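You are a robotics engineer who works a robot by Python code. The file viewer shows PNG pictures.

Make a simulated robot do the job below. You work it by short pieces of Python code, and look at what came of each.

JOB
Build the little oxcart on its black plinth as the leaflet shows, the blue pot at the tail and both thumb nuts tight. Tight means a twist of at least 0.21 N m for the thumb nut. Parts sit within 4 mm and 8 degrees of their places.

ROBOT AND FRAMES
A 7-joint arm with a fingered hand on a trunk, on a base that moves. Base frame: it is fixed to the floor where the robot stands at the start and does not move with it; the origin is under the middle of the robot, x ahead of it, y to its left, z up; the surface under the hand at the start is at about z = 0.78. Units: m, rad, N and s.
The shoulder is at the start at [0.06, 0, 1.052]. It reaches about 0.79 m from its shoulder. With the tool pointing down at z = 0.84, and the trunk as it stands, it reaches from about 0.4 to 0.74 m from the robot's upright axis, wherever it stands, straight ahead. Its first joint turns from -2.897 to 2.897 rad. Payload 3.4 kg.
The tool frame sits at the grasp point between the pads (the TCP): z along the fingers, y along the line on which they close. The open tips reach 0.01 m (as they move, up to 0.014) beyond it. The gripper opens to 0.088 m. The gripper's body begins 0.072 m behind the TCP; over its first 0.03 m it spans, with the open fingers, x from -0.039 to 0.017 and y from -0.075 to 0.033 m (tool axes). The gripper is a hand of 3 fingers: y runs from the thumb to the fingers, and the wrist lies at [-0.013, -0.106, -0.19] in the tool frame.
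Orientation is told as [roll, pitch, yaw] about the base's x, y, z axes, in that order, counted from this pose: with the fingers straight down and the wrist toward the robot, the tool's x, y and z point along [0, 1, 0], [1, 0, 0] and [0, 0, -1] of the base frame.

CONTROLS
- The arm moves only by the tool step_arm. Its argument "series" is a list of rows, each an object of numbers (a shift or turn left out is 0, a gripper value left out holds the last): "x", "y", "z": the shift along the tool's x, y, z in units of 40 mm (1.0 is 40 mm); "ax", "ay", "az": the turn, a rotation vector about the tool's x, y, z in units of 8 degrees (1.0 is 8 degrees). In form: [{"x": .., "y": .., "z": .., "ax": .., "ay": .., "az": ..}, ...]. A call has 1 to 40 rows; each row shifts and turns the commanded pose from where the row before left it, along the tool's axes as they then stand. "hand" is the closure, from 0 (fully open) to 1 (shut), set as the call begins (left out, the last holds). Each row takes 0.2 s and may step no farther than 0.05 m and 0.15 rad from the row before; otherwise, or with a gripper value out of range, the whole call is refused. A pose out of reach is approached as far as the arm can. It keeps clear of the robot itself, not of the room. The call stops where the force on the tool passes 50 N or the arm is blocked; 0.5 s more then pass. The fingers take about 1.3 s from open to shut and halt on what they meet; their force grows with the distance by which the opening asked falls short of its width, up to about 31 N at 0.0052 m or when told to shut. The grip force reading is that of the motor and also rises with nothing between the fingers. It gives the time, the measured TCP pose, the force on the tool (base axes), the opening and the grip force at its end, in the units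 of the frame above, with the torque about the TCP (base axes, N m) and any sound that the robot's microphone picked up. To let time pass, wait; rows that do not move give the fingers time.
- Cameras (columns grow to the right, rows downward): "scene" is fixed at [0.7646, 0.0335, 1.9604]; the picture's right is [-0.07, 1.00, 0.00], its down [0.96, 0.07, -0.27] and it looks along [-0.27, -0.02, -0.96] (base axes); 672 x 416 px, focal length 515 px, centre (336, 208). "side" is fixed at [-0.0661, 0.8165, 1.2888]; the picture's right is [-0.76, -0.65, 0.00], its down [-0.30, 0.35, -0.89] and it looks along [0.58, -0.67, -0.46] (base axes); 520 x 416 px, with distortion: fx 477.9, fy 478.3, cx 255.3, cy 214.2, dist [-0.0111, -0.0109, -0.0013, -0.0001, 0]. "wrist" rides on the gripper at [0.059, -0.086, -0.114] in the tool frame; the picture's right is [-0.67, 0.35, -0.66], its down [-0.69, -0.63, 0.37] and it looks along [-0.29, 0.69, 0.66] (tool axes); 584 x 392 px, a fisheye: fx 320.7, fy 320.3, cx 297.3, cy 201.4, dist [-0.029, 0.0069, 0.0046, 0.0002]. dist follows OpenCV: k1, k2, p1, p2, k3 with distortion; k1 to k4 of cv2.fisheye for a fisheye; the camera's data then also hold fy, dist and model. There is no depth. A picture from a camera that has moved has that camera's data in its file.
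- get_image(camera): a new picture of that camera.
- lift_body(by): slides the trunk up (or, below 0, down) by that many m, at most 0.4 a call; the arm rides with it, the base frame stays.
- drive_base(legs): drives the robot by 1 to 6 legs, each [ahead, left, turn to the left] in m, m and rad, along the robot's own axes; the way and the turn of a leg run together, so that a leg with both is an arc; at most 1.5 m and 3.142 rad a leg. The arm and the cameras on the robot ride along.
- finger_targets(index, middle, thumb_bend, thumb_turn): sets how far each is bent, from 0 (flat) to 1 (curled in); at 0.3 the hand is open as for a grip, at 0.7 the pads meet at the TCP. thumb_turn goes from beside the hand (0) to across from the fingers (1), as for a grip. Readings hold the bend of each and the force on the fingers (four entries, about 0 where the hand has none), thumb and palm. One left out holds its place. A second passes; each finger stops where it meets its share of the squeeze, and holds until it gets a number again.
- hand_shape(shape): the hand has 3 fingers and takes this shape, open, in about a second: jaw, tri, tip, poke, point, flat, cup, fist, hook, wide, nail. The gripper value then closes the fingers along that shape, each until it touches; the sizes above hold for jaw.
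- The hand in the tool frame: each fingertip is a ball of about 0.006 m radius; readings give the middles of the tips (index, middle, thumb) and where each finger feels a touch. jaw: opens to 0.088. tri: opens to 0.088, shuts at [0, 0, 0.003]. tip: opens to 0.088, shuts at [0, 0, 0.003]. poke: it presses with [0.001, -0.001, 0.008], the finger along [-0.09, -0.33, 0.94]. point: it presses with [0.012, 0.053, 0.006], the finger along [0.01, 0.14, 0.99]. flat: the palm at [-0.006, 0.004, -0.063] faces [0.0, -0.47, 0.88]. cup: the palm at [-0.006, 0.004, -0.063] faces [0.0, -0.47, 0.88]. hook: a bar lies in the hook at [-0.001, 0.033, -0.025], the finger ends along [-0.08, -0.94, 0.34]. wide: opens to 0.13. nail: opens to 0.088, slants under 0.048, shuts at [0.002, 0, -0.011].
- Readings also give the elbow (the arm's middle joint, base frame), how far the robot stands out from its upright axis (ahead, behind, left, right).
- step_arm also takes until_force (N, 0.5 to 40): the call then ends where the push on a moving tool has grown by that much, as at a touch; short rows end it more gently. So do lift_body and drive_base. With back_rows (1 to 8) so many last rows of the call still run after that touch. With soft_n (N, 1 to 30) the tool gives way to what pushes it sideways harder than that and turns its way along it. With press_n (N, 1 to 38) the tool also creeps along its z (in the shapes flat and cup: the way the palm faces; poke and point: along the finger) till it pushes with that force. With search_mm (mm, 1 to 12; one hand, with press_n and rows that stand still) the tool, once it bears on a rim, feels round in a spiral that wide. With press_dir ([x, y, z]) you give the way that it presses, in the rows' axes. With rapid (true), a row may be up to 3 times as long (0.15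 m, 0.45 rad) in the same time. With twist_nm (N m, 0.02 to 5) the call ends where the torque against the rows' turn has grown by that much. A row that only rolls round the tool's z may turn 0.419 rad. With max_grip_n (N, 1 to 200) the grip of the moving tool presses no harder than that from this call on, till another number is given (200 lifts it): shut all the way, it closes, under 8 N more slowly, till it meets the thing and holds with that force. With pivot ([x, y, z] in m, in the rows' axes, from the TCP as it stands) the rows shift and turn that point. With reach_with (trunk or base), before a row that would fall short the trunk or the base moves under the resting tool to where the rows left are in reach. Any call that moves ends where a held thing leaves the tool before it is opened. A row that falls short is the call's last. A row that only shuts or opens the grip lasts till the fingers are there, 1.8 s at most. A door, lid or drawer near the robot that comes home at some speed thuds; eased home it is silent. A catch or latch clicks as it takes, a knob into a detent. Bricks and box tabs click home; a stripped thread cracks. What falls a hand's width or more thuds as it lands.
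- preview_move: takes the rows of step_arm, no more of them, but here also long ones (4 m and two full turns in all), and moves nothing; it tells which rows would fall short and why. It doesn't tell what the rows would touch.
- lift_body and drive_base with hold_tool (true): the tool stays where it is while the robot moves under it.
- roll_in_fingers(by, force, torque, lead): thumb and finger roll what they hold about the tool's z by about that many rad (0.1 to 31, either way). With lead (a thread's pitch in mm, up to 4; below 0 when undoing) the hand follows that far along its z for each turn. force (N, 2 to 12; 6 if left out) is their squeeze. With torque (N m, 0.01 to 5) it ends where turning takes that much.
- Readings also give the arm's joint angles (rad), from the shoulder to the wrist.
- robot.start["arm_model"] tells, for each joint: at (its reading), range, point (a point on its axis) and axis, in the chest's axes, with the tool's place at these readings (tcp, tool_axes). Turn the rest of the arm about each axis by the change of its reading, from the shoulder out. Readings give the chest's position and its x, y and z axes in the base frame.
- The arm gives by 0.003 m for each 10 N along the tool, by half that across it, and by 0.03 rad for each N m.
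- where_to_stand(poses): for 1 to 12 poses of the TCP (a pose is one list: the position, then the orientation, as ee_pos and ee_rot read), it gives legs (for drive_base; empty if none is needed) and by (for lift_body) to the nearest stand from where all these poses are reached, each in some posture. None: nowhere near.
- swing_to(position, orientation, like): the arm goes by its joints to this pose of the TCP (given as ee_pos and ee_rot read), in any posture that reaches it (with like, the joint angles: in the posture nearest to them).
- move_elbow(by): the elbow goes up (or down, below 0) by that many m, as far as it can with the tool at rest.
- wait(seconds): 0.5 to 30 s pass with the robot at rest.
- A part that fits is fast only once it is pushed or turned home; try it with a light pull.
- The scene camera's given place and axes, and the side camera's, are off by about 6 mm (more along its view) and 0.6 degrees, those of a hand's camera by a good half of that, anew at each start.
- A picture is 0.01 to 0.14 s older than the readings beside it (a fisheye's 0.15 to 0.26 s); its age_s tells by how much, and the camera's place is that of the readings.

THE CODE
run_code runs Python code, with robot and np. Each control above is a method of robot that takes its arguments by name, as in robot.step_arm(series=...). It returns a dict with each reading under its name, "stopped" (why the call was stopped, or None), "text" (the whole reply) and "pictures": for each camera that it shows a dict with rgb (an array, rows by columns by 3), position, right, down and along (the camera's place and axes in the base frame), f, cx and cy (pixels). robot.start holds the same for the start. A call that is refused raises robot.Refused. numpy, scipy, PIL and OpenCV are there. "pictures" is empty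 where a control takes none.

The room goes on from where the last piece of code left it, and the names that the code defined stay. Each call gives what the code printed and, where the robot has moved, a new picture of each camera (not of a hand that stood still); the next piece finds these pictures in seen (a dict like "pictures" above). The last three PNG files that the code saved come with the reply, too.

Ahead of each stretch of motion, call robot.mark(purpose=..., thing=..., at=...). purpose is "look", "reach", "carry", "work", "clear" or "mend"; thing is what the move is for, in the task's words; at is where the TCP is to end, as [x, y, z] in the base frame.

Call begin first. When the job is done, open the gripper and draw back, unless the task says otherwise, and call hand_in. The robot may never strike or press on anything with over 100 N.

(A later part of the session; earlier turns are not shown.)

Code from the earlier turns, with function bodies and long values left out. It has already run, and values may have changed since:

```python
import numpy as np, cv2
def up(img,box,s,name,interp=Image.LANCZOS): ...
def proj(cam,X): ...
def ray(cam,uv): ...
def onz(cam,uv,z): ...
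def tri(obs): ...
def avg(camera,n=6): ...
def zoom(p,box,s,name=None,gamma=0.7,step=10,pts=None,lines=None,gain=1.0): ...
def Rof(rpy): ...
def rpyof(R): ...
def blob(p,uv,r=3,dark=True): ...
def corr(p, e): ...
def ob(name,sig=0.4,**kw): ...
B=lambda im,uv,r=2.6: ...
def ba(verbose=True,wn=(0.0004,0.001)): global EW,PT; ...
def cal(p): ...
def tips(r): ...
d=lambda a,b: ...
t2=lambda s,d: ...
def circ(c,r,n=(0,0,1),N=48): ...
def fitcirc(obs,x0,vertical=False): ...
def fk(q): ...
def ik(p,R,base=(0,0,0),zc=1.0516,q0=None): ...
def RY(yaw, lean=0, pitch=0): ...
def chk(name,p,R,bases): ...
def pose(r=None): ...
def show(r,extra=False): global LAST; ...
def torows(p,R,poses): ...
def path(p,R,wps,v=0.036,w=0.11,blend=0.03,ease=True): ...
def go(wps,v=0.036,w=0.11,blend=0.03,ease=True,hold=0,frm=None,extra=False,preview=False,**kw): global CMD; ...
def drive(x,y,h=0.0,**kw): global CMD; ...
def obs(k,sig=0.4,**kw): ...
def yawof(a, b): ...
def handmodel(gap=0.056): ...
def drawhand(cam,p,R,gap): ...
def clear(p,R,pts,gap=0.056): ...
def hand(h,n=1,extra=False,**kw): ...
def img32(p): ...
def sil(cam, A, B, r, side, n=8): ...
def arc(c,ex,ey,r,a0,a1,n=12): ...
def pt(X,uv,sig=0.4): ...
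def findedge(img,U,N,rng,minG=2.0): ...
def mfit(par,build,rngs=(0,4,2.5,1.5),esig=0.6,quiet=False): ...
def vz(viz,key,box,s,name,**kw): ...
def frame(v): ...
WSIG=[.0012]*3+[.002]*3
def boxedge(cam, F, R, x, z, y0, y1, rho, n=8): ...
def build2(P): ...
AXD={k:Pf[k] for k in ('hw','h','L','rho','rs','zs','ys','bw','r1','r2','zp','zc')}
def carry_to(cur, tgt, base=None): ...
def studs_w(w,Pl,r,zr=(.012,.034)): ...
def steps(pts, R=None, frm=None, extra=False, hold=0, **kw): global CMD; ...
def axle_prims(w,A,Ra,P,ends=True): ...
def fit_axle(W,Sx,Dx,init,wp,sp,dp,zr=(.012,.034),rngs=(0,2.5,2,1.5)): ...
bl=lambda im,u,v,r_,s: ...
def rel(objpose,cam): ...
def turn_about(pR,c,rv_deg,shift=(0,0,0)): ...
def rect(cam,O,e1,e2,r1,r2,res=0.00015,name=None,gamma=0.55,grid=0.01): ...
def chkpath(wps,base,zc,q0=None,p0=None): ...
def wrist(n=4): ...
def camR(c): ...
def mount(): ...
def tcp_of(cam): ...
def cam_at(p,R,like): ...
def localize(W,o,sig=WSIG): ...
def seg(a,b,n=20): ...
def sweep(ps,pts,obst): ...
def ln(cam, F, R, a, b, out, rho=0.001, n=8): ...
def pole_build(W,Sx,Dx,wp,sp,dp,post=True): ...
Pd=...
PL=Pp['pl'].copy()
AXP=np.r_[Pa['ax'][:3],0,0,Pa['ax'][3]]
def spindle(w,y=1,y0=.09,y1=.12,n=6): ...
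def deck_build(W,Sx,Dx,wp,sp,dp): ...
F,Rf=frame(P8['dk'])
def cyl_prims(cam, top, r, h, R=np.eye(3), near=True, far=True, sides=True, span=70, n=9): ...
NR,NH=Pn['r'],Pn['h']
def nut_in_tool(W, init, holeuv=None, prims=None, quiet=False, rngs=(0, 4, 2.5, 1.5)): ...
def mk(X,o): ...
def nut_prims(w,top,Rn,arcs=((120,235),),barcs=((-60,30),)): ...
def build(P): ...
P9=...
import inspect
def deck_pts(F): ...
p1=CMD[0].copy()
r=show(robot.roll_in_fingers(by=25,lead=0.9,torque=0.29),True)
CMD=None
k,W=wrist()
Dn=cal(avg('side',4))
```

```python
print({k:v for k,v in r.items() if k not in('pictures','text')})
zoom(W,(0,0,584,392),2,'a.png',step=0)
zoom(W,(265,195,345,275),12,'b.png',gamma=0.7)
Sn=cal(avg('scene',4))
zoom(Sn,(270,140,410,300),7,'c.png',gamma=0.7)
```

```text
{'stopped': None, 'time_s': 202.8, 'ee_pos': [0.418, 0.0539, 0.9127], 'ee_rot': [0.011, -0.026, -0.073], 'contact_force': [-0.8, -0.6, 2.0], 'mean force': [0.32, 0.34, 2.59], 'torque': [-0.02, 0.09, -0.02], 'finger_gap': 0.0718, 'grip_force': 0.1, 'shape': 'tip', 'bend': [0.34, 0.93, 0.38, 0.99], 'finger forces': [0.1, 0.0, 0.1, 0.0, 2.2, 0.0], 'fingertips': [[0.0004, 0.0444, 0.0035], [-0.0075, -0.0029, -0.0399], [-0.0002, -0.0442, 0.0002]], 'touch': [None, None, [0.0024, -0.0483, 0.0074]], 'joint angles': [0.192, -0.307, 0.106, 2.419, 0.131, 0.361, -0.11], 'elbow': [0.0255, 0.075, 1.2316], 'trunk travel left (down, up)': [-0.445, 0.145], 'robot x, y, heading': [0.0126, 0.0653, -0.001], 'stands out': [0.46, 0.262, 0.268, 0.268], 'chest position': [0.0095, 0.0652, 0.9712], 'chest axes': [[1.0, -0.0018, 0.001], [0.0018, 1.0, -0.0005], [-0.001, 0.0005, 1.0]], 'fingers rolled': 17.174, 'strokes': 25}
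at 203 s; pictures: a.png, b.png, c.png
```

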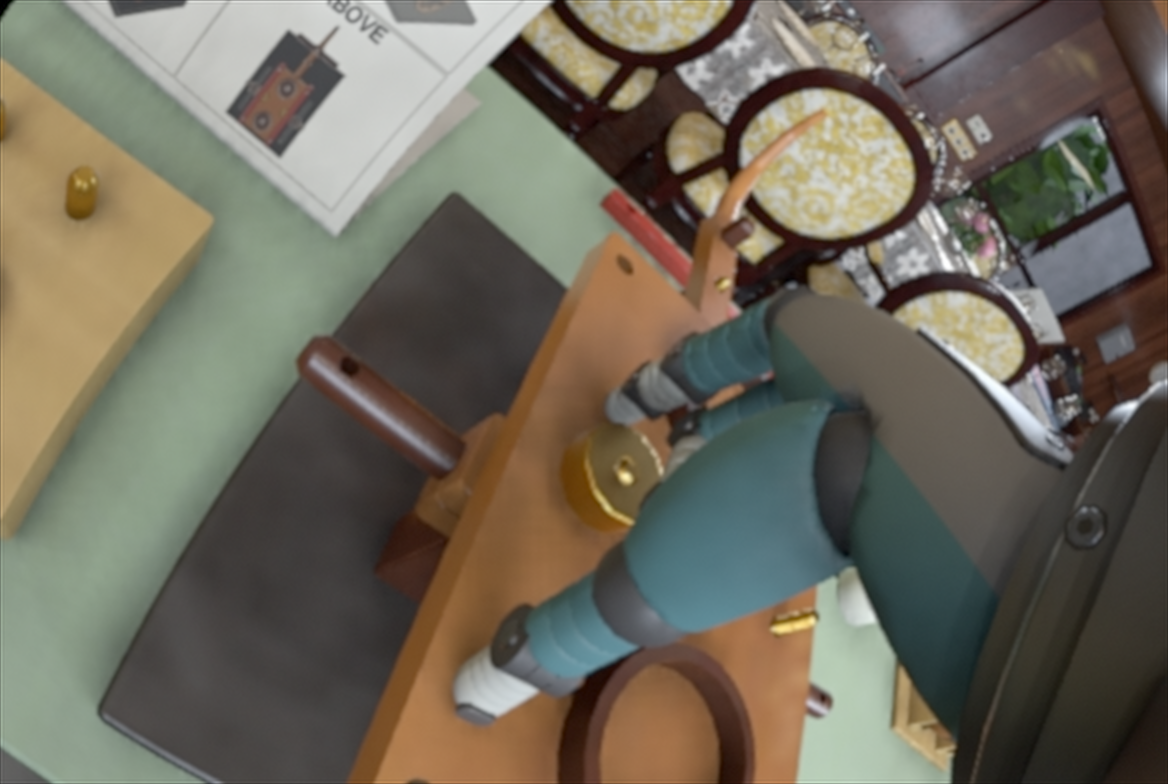

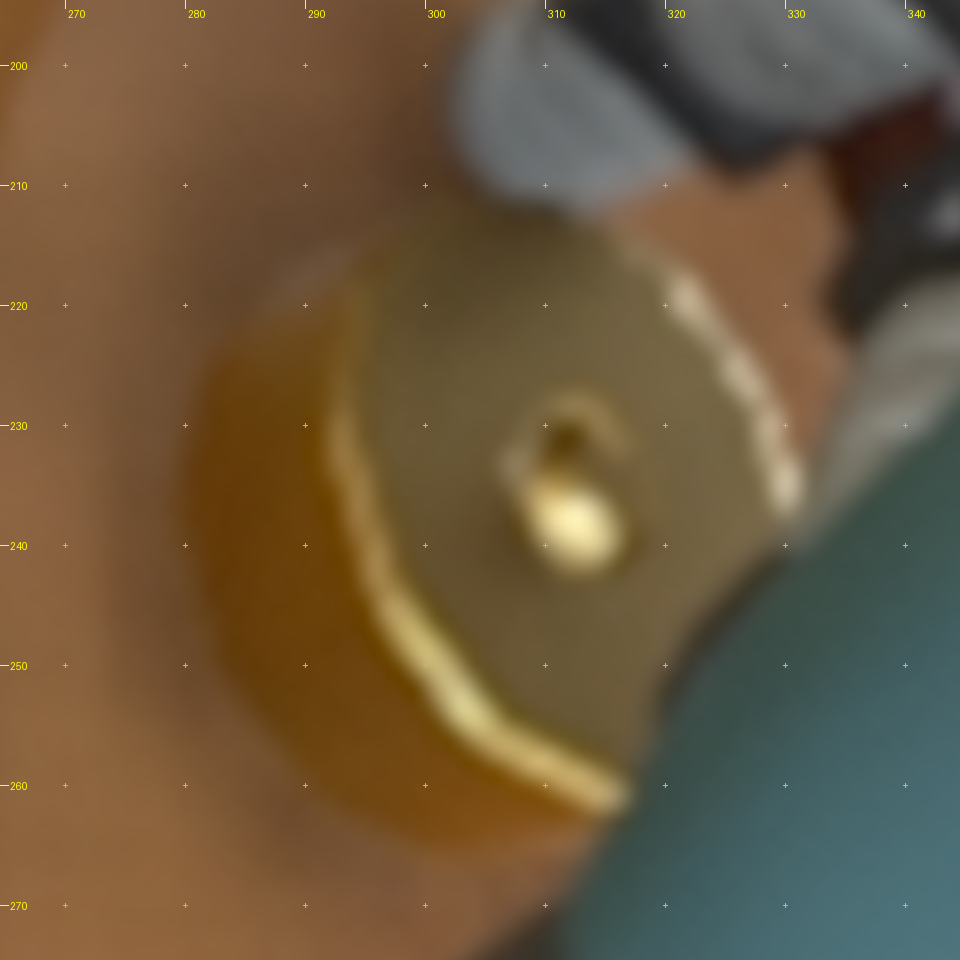

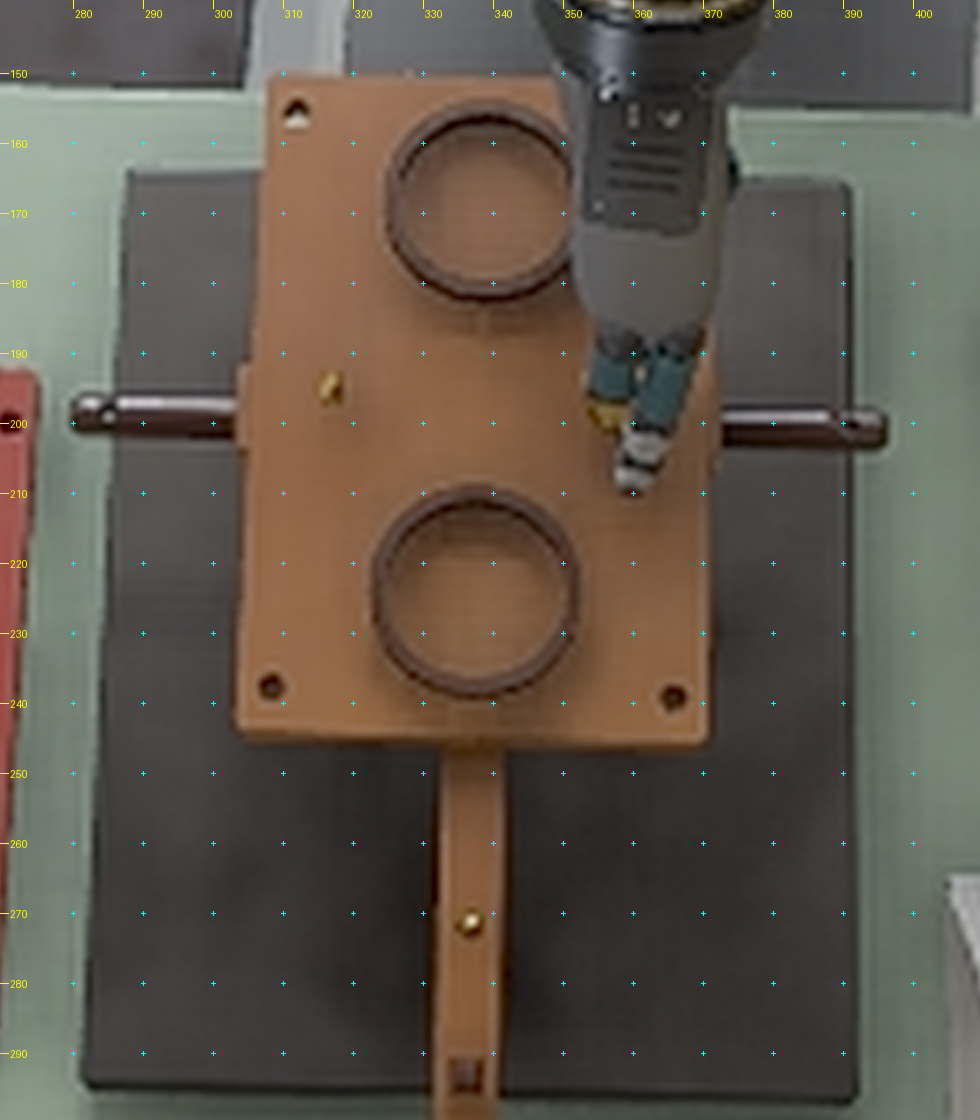

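```python
F,Rf=frame(P9['dk']);DP=deck_pts(F)
print({k:np.round(v,4) for k,v in DP.items()})
names=list(DP)
U=proj(W,np.array([DP[n] for n in names]))
print({n:np.round(u,1).tolist() for n,u in zip(names,U)})
zoom(W,(0,0,584,392),2,'a.png',step=0,pts=U)
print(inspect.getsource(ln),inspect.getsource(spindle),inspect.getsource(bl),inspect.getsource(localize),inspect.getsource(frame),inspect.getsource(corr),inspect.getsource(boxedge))
```

```text
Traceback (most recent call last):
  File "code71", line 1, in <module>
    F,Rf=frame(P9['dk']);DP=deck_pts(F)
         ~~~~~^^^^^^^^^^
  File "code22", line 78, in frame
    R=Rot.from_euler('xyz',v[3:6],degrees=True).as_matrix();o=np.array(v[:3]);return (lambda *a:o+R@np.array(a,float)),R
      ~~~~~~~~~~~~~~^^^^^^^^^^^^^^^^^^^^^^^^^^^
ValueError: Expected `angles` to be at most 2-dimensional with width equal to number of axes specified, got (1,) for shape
at 203 s; pictures: none, as the robot has not moved
```

```python
DK=np.r_[P9['dk'][:3],0,0,P9['dk'][3]]
F,Rf=frame(DK);DP=deck_pts(F)
print({k:np.round(v,4).tolist() for k,v in DP.items()})
names=list(DP)
U=proj(W,np.array([DP[n] for n in names]))
print({n:np.round(u,1).tolist() for n,u in zip(names,U)})
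zoom(W,(0,0,584,392),2,'a.png',step=0,pts=U)
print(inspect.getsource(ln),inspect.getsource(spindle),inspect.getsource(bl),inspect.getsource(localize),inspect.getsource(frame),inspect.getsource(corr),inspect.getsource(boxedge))
```

```text
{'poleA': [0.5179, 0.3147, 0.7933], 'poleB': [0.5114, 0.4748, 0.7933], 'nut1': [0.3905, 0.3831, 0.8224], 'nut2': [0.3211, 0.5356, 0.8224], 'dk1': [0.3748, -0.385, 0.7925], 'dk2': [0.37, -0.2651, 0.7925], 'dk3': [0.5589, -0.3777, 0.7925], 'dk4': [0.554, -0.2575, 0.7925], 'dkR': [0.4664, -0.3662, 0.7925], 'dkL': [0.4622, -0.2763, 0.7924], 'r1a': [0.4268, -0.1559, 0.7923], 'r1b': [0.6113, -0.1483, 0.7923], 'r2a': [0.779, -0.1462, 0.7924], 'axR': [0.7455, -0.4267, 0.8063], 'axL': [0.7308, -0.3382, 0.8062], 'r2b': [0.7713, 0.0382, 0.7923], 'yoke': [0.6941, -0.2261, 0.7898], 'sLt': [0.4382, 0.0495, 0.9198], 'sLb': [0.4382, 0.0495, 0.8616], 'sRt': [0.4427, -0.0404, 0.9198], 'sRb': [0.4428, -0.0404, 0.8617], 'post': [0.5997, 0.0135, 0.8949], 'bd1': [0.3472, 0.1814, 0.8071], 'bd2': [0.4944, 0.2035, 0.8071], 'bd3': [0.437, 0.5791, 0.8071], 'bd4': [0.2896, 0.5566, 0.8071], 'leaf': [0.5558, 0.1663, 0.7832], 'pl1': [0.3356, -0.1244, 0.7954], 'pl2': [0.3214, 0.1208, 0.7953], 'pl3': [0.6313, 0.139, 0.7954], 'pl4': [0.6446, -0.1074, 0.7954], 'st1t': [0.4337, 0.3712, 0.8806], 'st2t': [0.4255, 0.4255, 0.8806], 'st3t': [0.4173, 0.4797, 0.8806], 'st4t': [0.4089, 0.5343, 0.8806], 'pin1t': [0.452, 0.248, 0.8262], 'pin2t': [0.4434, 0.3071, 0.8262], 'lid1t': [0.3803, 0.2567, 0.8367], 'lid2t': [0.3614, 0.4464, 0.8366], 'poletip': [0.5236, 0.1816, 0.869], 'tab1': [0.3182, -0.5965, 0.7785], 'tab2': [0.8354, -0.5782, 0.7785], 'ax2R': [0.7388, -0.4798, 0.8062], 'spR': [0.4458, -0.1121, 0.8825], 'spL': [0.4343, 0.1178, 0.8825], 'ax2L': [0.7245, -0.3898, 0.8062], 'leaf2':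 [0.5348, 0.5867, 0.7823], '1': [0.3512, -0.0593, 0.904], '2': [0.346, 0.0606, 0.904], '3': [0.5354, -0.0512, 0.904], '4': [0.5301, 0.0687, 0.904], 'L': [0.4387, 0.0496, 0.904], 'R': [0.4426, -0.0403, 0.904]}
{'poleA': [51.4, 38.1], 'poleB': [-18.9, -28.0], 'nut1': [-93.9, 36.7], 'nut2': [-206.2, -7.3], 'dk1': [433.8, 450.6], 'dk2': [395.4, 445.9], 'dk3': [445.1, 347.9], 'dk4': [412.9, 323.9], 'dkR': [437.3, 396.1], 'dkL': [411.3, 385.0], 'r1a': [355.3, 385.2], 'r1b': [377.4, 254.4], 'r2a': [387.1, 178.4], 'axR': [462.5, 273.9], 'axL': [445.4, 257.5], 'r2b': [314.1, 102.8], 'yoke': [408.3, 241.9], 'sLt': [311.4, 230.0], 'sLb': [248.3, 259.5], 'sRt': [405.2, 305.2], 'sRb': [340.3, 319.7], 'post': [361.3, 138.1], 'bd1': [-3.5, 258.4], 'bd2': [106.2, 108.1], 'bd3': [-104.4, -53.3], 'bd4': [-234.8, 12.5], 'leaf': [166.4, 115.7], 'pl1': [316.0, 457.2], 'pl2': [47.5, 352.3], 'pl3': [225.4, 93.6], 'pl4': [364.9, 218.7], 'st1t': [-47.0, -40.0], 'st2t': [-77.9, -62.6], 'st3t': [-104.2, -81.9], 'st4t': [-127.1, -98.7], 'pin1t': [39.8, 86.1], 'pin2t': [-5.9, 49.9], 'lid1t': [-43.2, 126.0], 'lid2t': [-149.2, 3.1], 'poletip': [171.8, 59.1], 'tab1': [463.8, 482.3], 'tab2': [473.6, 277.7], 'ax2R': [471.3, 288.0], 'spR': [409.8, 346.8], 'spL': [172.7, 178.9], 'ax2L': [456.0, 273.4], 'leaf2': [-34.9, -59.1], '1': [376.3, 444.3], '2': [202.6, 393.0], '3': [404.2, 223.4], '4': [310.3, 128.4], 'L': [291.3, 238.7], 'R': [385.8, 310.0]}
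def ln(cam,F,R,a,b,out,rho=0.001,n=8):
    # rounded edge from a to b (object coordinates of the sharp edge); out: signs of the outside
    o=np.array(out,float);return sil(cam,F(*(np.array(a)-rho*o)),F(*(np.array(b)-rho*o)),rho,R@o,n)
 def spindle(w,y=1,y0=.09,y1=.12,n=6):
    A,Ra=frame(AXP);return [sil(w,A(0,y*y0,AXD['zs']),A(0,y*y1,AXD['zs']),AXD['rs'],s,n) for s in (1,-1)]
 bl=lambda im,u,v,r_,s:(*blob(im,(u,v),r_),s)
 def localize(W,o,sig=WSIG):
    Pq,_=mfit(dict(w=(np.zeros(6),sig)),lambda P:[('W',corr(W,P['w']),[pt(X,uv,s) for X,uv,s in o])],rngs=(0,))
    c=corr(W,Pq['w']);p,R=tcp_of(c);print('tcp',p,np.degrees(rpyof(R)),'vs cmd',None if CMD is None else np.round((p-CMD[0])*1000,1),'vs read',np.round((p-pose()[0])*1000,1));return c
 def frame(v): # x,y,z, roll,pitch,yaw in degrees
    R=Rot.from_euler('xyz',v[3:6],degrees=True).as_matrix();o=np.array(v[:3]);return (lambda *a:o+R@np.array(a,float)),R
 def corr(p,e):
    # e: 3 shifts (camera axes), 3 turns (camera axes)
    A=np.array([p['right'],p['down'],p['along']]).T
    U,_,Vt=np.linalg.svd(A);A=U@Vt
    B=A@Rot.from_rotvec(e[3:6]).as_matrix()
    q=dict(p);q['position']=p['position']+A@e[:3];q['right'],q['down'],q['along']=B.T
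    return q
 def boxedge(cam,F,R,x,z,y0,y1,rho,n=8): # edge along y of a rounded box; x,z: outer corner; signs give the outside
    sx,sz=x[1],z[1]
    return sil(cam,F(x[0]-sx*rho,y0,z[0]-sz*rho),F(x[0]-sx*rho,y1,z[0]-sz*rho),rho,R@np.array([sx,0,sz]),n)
at 203 s; pictures: a.png
```

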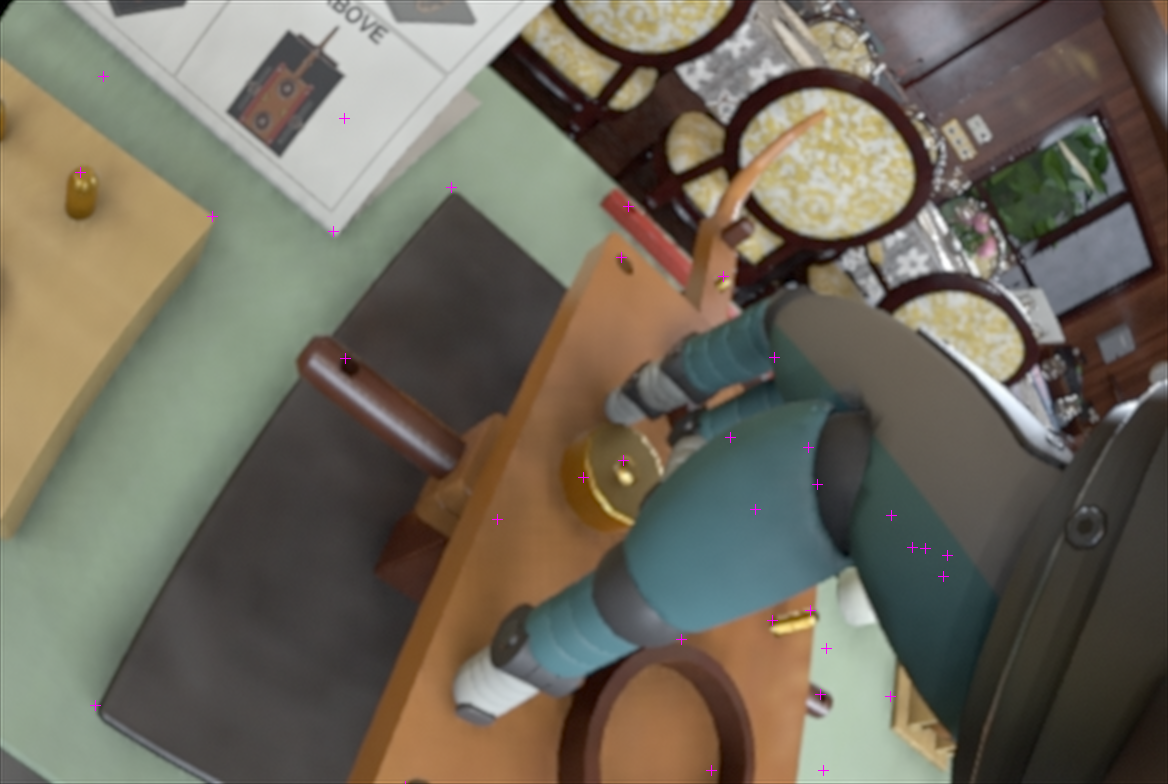

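```python
im=W['f32'] if 'f32' in W else None
b4=blob(W,(312.3,132),6);bs=blob(W,(174.5,183),6);print(b4,bs)
rx,ri,ro,rh,cx,cy,hx,hy=[Pd[n] for n in ('rx','ri','ro','rh','cx','cy','hx','hy')]
def build(P):
    w=corr(W,P['w']);ex,ey=Rf[:,0],Rf[:,1]
    top=np.r_[P['st'],P['nz']]
    pw=[pt(DP['4'],b4[:2],0.5),pt(DP['spL'],bs[:2],0.8),pt(DP['pl3'],(227,96.3),0.8),pt(DP['pl2'],(49.5,355.5),1.0),pt(DP['leaf'],(167,117.5),1.0),pt(DP['bd2'],(106.3,109),1.0),
        arc(F(-rx,0,rh),ex,ey,ro,-60,20,8),arc(F(-rx,0,0),ex,ey,ro,70,110,5),
        ln(w,F,Rf,(-.07,hy,0),(.095,hy,0),(0,1,1),n=12),ln(w,F,Rf,(-.06,-hy,0),(-.01,-hy,0),(0,-1,1),n=5),
        sil(w,F(0,-.045,.003),F(0,-.045,.011),P['sr'],1,3),sil(w,F(0,-.045,.003),F(0,-.045,.011),P['sr'],-1,3)]+spindle(w,1,.085,.11)
    pw+=nut_prims(w,top,np.eye(3),arcs=((170,240),),barcs=((-70,60),))
    pw+=[pt(top,(312.3,235),1.0)]
    ps=cyl_prims(Dn,top,NR,NH,span=60)
    return [('W',w,pw),('D',Dn,ps)]
P10,viz=mfit(dict(w=(np.zeros(6),WSIG),st=(np.array([0.4387,0.0496]),0.0005),nz=(0.918,0.003),sr=(0.003,0.0005)),build,rngs=(0,4,2.5,1.5))
vz(viz,'W',(130,110,430,392),4,'a.png');vz(viz,'D',(295,160,330,190),25,'b.png')
w=corr(W,P10['w']);print(tcp_of(w)[0],np.degrees(rpyof(tcp_of(w)[1])))
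```

```text
(np.float64(312.09), np.float64(132.26)) (np.float64(174.45), np.float64(182.91))
W [[1.2, -0.1], [1.8, 0.9], [-0.1, -0.5], [0.4, 1.5], [0.9, 0.6], [1.3, 1.7], 0.07, 0.2, 0.18, -0.13, 0.3, 1.25, 0.91, -0.4, -0.48, -0.53, [0.4, 0.3]]
D [0.26, 0.41, -0.5, -0.25]
  w [-0.0027 -0.0024  0.0002  0.0017  0.0026 -0.0011] +- [0.0003 0.0003 0.0003 0.0015 0.0014 0.001 ]
  st [0.4397 0.0493] +- [0.0003 0.0003]
  nz 0.9167 +- 0.0003
  sr 0.0018 +- 0.0002
[0.4191 0.057  0.9121] [ 0.4787 -1.5579 -4.163 ]
at 203 s; pictures: a.png, b.png
```

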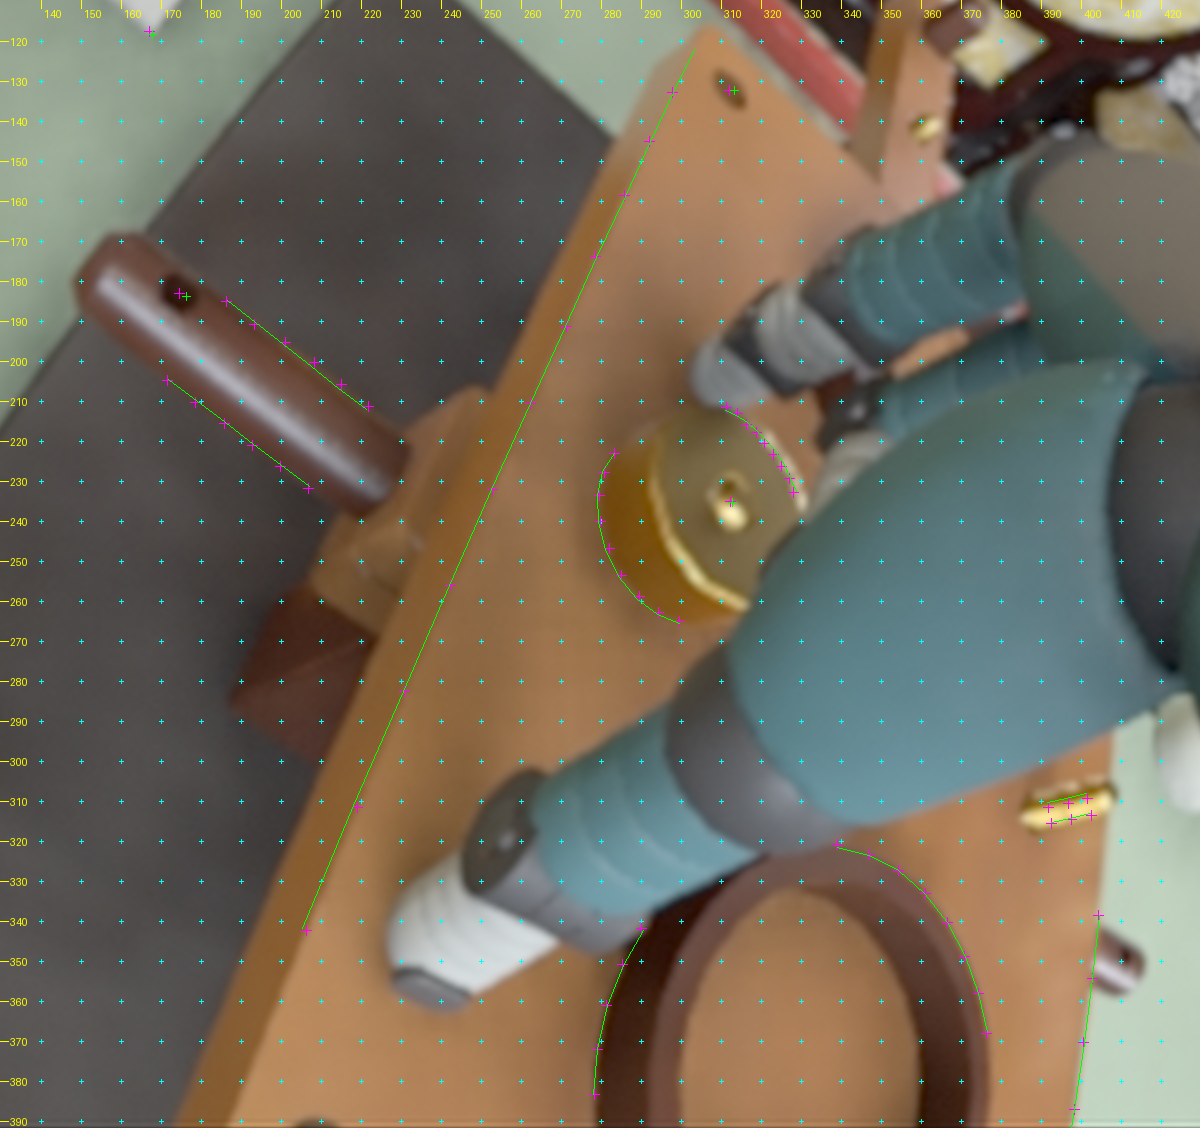

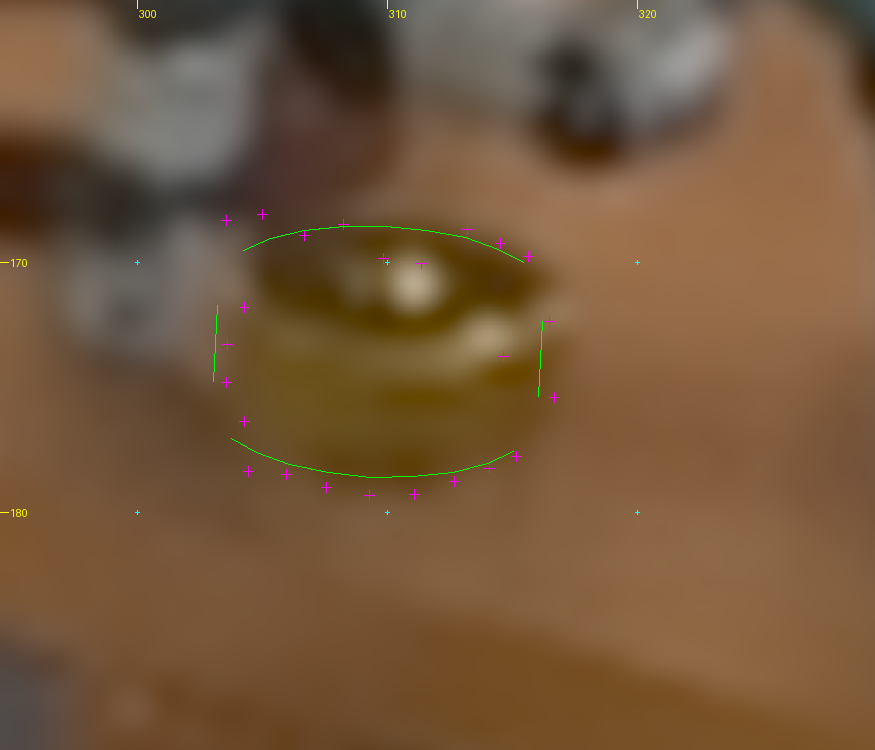

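```python
robot.mark(purpose='mend',thing='thumb nut',at=[0.439,0.0462,0.916])
p,R=pose();pn=np.array([0.4390,0.0462,0.9165])
go([(p+[0.003,-0.001,0.005],RY(-4)),(pn+[0,0,0.001],RY(0))],v=0.012,blend=0.004)
r=go([(pn+[0,0,0.001],RY(3)),(pn,RY(70))],w=0.12,blend=0.0,hand=0.58,hold=2,max_grip_n=200)
print(r['text'])
k,W=wrist()
zoom(W,(230,210,330,310),9,'b.png',gamma=0.7,pts=[(287.5,257)])
Dn=cal(avg('side',4))
zoom(Dn,(280,145,340,195),16,'c.png',gamma=0.6)
```

```text
t 204.1 stop None pos [0.4391, 0.0468, 0.9178] rpy [ 0.   -0.11  0.17] F [-0.4, 0.1, -0.4] T [-0.03, -0.03, -0.01] gap 0.0778 grip 0.1 q [ 0.14 -0.21  0.02  2.31  0.2   0.41 -0.28]
  rows 4 err mm [0.1 0.6 0.3] deg [ 0.   -0.11  0.17]
t 207.0 stop None pos [0.44, 0.0458, 0.9162] rpy [-0.06 -0.17 69.84] F [0.2, -0.2, -0.5] T [0.0, 0.02, -0.06] gap 0.0383 grip 0.0 q [ 0.    0.18 -0.37  1.9   0.77  1.21 -1.92]
  rows 14 err mm [ 1.  -0.4 -0.3] deg [ 0.14 -0.11 -0.16]
time_s: 207.0
ee_pos: [0.44, 0.0458, 0.9162]
ee_rot: [-0.001, -0.003, 1.219]
contact_force: [0.2, -0.2, -0.5]
mean force: [0.12, 0.09, 0.21]
torque: [0.0, 0.02, -0.06]
finger_gap: 0.0383
grip_force: 0.0
shape: tip
bend: [0.53, 0.93, 0.53, 1.0]
finger forces: [0.1, 0.1, 0.1, 0.0, 0.0, 0.0]
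fingertips: [[0.0003, 0.0249, 0.0031], [-0.0075, -0.0029, -0.0399], [0.0007, -0.0252, 0.0026]]
joint angles: [0.0, 0.176, -0.37, 1.899, 0.771, 1.213, -1.918]
elbow: [0.1496, 0.0526, 1.2211]
joints allow a turn about the tool's z of: [1.047, -2.269]
trunk travel left (down, up): [-0.445, 0.145]
robot x, y, heading: [0.0126, 0.0653, -0.001]
stands out: [0.47, 0.262, 0.268, 0.268]
chest position: [0.0106, 0.0654, 0.9715]
chest axes: [[1.0, -0.0018, 0.0003], [0.0018, 1.0, -0.0004], [-0.0003, 0.0004, 1.0]]
at 207 s; pictures: scene, wrist, side, b.png, c.png
```

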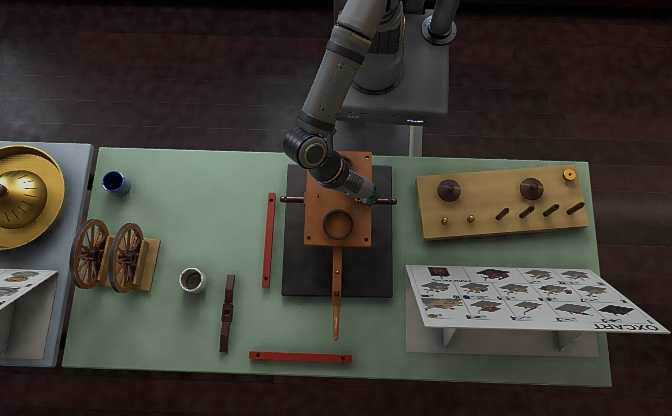

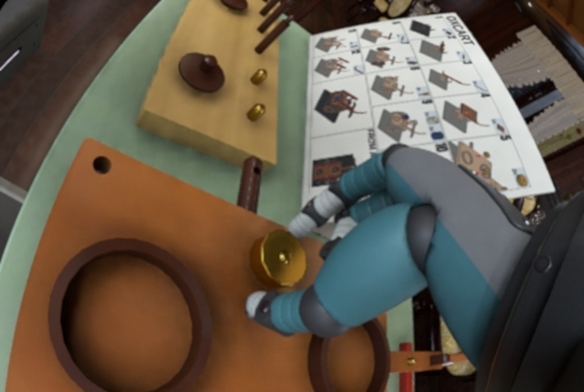

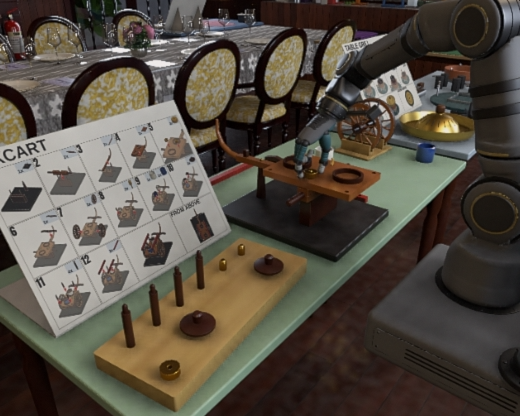

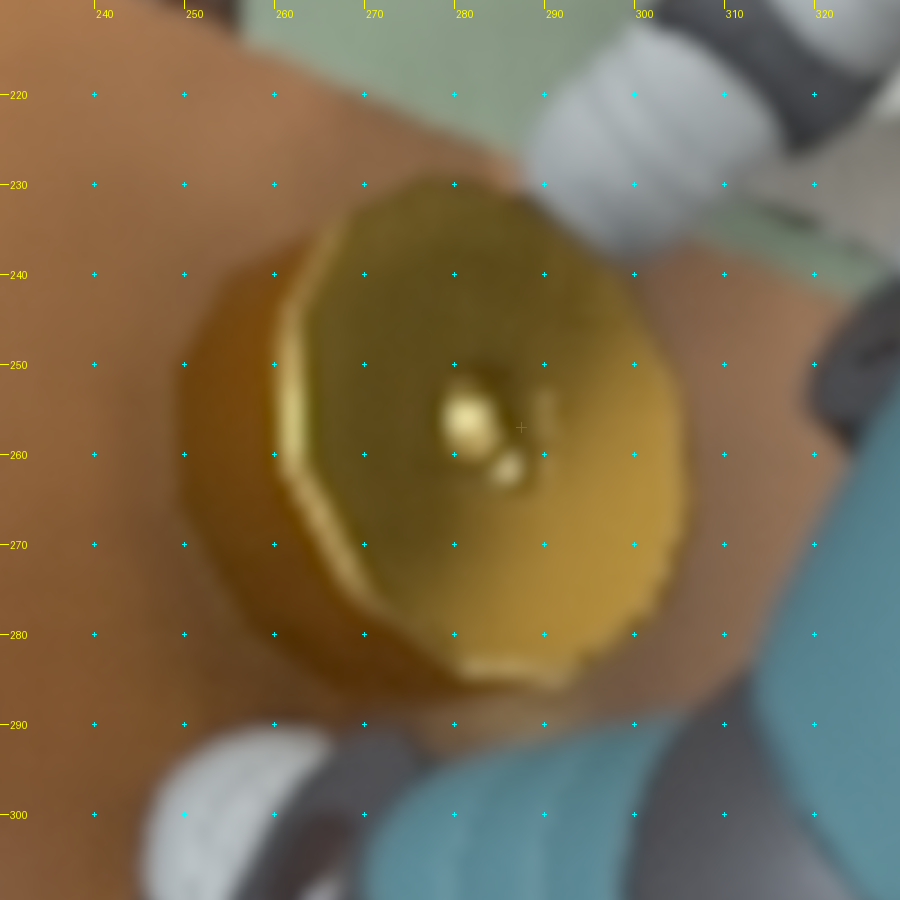

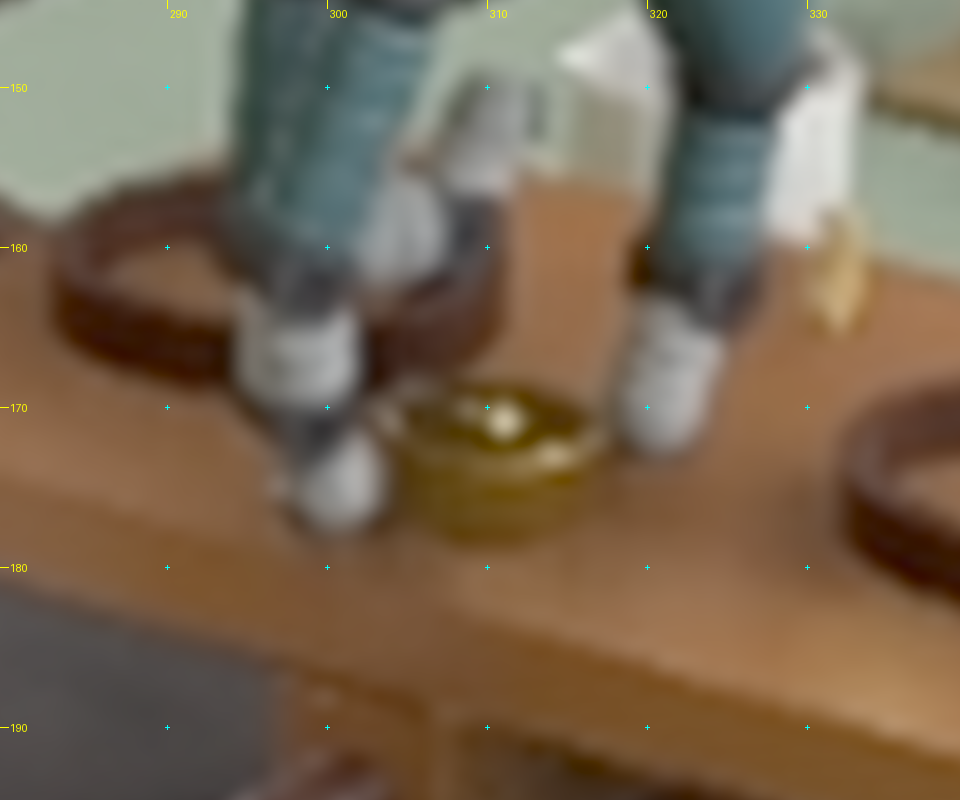

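```python
robot.mark(purpose='work',thing='thumb nut',at=[0.439,0.0462,0.916])
r=hand(1.0,n=2);print(r['finger forces'],r['fingertips'],r['touch'],r.get('mean force'))
r=show(robot.step_arm(series=[{'az':0.5}]*15,twist_nm=0.27),True);CMD=None
k,W=wrist()
zoom(W,(230,210,330,310),9,'b.png',gamma=0.7,pts=[(287.5,257)])
Dn=cal(avg('side',4))
zoom(Dn,(280,145,340,195),16,'c.png',gamma=0.6)
```

```text
t 208.9 stop None pos [0.4424, 0.046, 0.9159] rpy [-0.06 -0.29 69.73] F [3.8, -2.3, 0.0] T [0.08, -0.06, -0.03] gap 0.0197 grip 30.6 q [ 0.    0.18 -0.37  1.9   0.77  1.21 -1.92]
[24.5, 0.0, 0.1, 0.0, 24.2, 0.1] [[0.0003, 0.0162, 0.0031], [-0.0071, -0.0034, -0.0459], [-0.0015, -0.0131, 0.001]] [[0.0013, 0.0142, 0.0035], None, [0.0004, -0.011, 0.002]] [1.35, -0.33, -0.11]
t 212.5 stop stopped in row 12: the held thing left the tool; the commanded pose is now the measured one pos [0.4414, 0.0431, 0.9166] rpy [-0.29  0.06 28.93] F [3.6, -2.8, -1.0] T [0.02, 0.01, -0.02] gap 0.0013 grip 30.6 q [-0.05 -0.09 -0.32  2.19  0.69  0.67 -1.26]
time_s: 212.5
ee_pos: [0.4414, 0.0431, 0.9166]
ee_rot: [-0.005, 0.001, 0.505]
contact_force: [3.6, -2.8, -1.0]
torque: [0.02, 0.01, -0.02]
finger_gap: 0.0013
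grip_force: 30.6
shape: tip
bend: [0.71, 0.94, 0.72, 1.0]
finger forces: [0.0, 0.0, 0.1, 0.0, 0.1, 0.0]
fingertips: [[0.001, 0.005, 0.0032], [-0.0085, -0.0028, -0.0409], [-0.0039, 0.0015, -0.0001]]
joint angles: [-0.054, -0.094, -0.325, 2.19, 0.689, 0.672, -1.257]
elbow: [0.0777, 0.0546, 1.2338]
joints allow a turn about the tool's z of: [0.349, -2.967]
trunk travel left (down, up): [-0.445, 0.145]
robot x, y, heading: [0.0126, 0.0654, -0.001]
stands out: [0.471, 0.262, 0.268, 0.268]
chest position: [0.0113, 0.0658, 0.9714]
chest axes: [[1.0, -0.0016, -0.0002], [0.0016, 1.0, -0.0001], [0.0002, 0.0001, 1.0]]
stopped in row 12: the held thing left the tool; the commanded pose is now the measured one
at 213 s; pictures: scene, wrist, side, b.png, c.png
```

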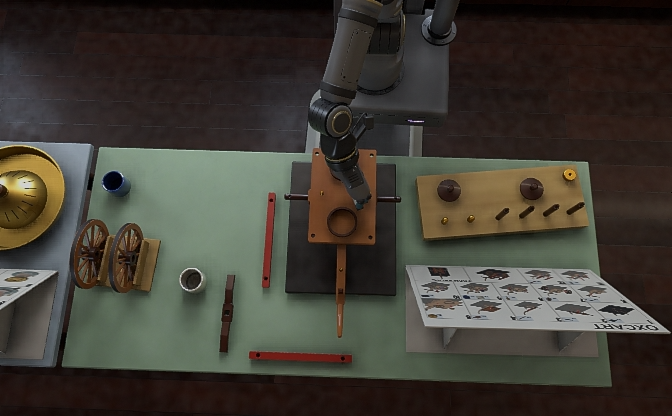

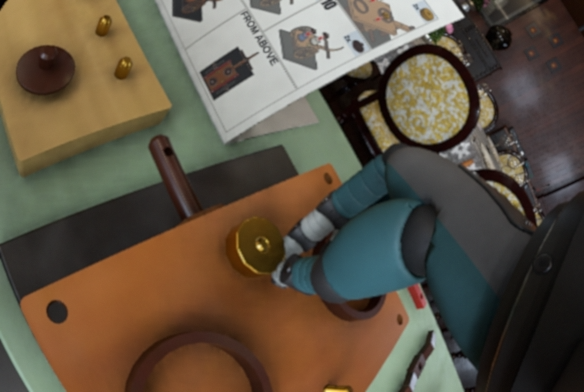

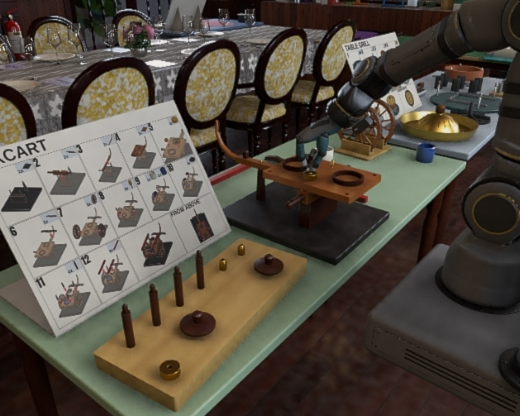

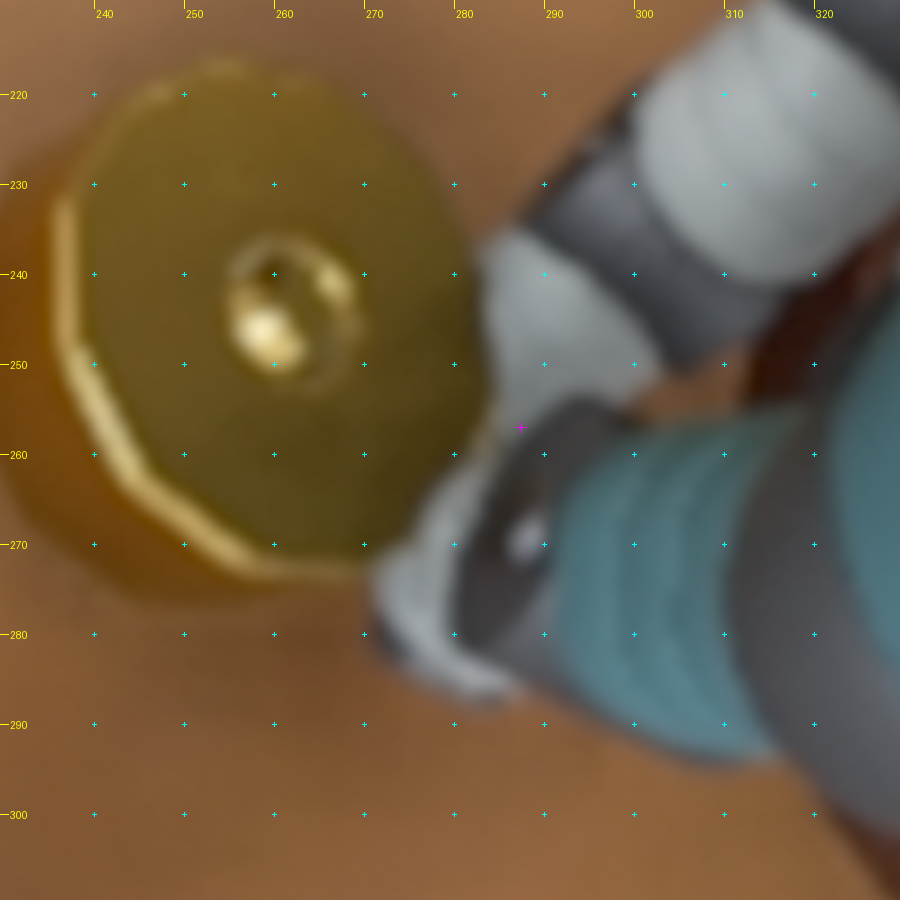

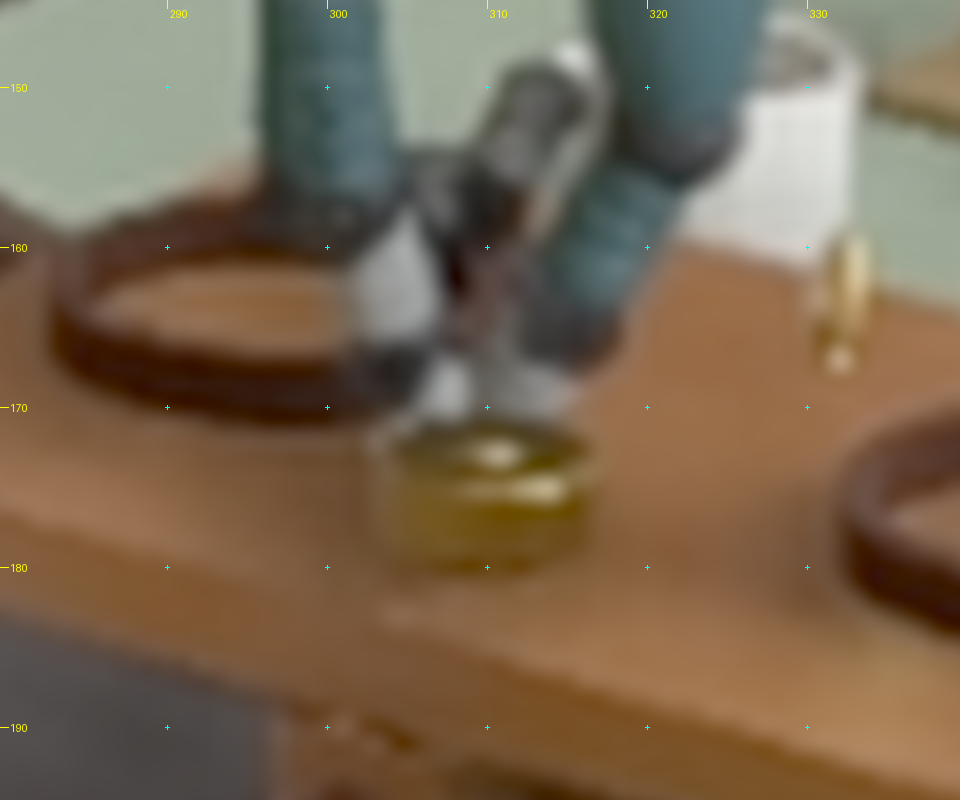

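```python
Sn=cal(avg('scene',4))
zoom(W,(0,0,584,392),2,'a.png',step=0)
zoom(Sn,(270,140,410,345),5,'b.png',gamma=0.7)
zoom(Dn,(205,110,400,270),6,'c.png',gamma=0.6)
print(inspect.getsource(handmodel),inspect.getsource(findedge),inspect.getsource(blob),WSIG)
print(Pd,AXP,AXD,PL)
```

```text
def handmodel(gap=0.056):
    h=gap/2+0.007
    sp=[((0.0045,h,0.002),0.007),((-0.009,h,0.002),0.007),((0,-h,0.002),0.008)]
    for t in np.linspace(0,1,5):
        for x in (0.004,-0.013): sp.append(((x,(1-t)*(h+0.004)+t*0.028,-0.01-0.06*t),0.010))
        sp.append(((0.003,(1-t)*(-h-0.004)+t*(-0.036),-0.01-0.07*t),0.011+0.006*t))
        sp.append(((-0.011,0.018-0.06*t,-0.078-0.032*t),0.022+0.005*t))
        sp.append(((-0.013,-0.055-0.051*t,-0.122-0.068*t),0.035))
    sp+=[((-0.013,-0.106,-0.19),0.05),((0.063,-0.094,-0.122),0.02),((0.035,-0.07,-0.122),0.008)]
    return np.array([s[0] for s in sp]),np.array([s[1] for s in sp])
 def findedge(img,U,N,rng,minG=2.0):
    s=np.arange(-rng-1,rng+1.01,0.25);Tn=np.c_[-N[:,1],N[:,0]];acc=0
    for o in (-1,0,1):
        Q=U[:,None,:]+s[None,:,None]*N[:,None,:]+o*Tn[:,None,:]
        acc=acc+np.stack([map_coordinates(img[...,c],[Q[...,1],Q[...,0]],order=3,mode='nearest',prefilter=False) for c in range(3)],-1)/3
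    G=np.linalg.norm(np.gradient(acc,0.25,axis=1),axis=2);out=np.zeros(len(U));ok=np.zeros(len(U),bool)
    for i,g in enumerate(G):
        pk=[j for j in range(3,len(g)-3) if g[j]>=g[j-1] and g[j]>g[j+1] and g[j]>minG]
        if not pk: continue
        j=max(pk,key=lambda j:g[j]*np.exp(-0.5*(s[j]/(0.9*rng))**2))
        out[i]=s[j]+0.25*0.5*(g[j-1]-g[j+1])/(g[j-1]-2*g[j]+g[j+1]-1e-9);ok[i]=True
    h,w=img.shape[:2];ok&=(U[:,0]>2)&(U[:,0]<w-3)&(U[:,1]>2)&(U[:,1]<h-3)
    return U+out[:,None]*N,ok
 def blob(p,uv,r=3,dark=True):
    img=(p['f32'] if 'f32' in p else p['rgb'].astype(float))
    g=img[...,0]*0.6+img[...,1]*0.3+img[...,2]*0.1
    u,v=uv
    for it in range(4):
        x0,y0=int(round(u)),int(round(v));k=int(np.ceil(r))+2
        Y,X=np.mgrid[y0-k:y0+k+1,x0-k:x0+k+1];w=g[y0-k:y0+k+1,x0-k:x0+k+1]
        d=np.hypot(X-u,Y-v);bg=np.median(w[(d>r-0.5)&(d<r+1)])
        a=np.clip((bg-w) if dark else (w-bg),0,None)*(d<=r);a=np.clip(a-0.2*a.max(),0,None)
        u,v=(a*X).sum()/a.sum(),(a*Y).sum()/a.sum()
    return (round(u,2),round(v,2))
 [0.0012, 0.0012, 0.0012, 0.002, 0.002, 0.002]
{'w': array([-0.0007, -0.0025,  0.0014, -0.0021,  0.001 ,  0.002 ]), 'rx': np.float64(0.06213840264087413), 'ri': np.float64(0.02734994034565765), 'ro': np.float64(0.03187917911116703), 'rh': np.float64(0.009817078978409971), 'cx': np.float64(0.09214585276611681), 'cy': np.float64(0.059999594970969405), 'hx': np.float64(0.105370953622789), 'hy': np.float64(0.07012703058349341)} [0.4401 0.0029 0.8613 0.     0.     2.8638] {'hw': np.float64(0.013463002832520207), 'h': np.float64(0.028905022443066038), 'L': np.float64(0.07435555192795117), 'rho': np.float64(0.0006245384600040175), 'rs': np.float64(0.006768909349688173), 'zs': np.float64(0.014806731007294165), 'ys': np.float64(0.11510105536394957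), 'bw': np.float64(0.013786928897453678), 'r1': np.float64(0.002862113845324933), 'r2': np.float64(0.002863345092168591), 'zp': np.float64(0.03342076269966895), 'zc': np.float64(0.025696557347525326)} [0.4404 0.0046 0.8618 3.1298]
at 213 s; pictures: a.png, b.png, c.png
```

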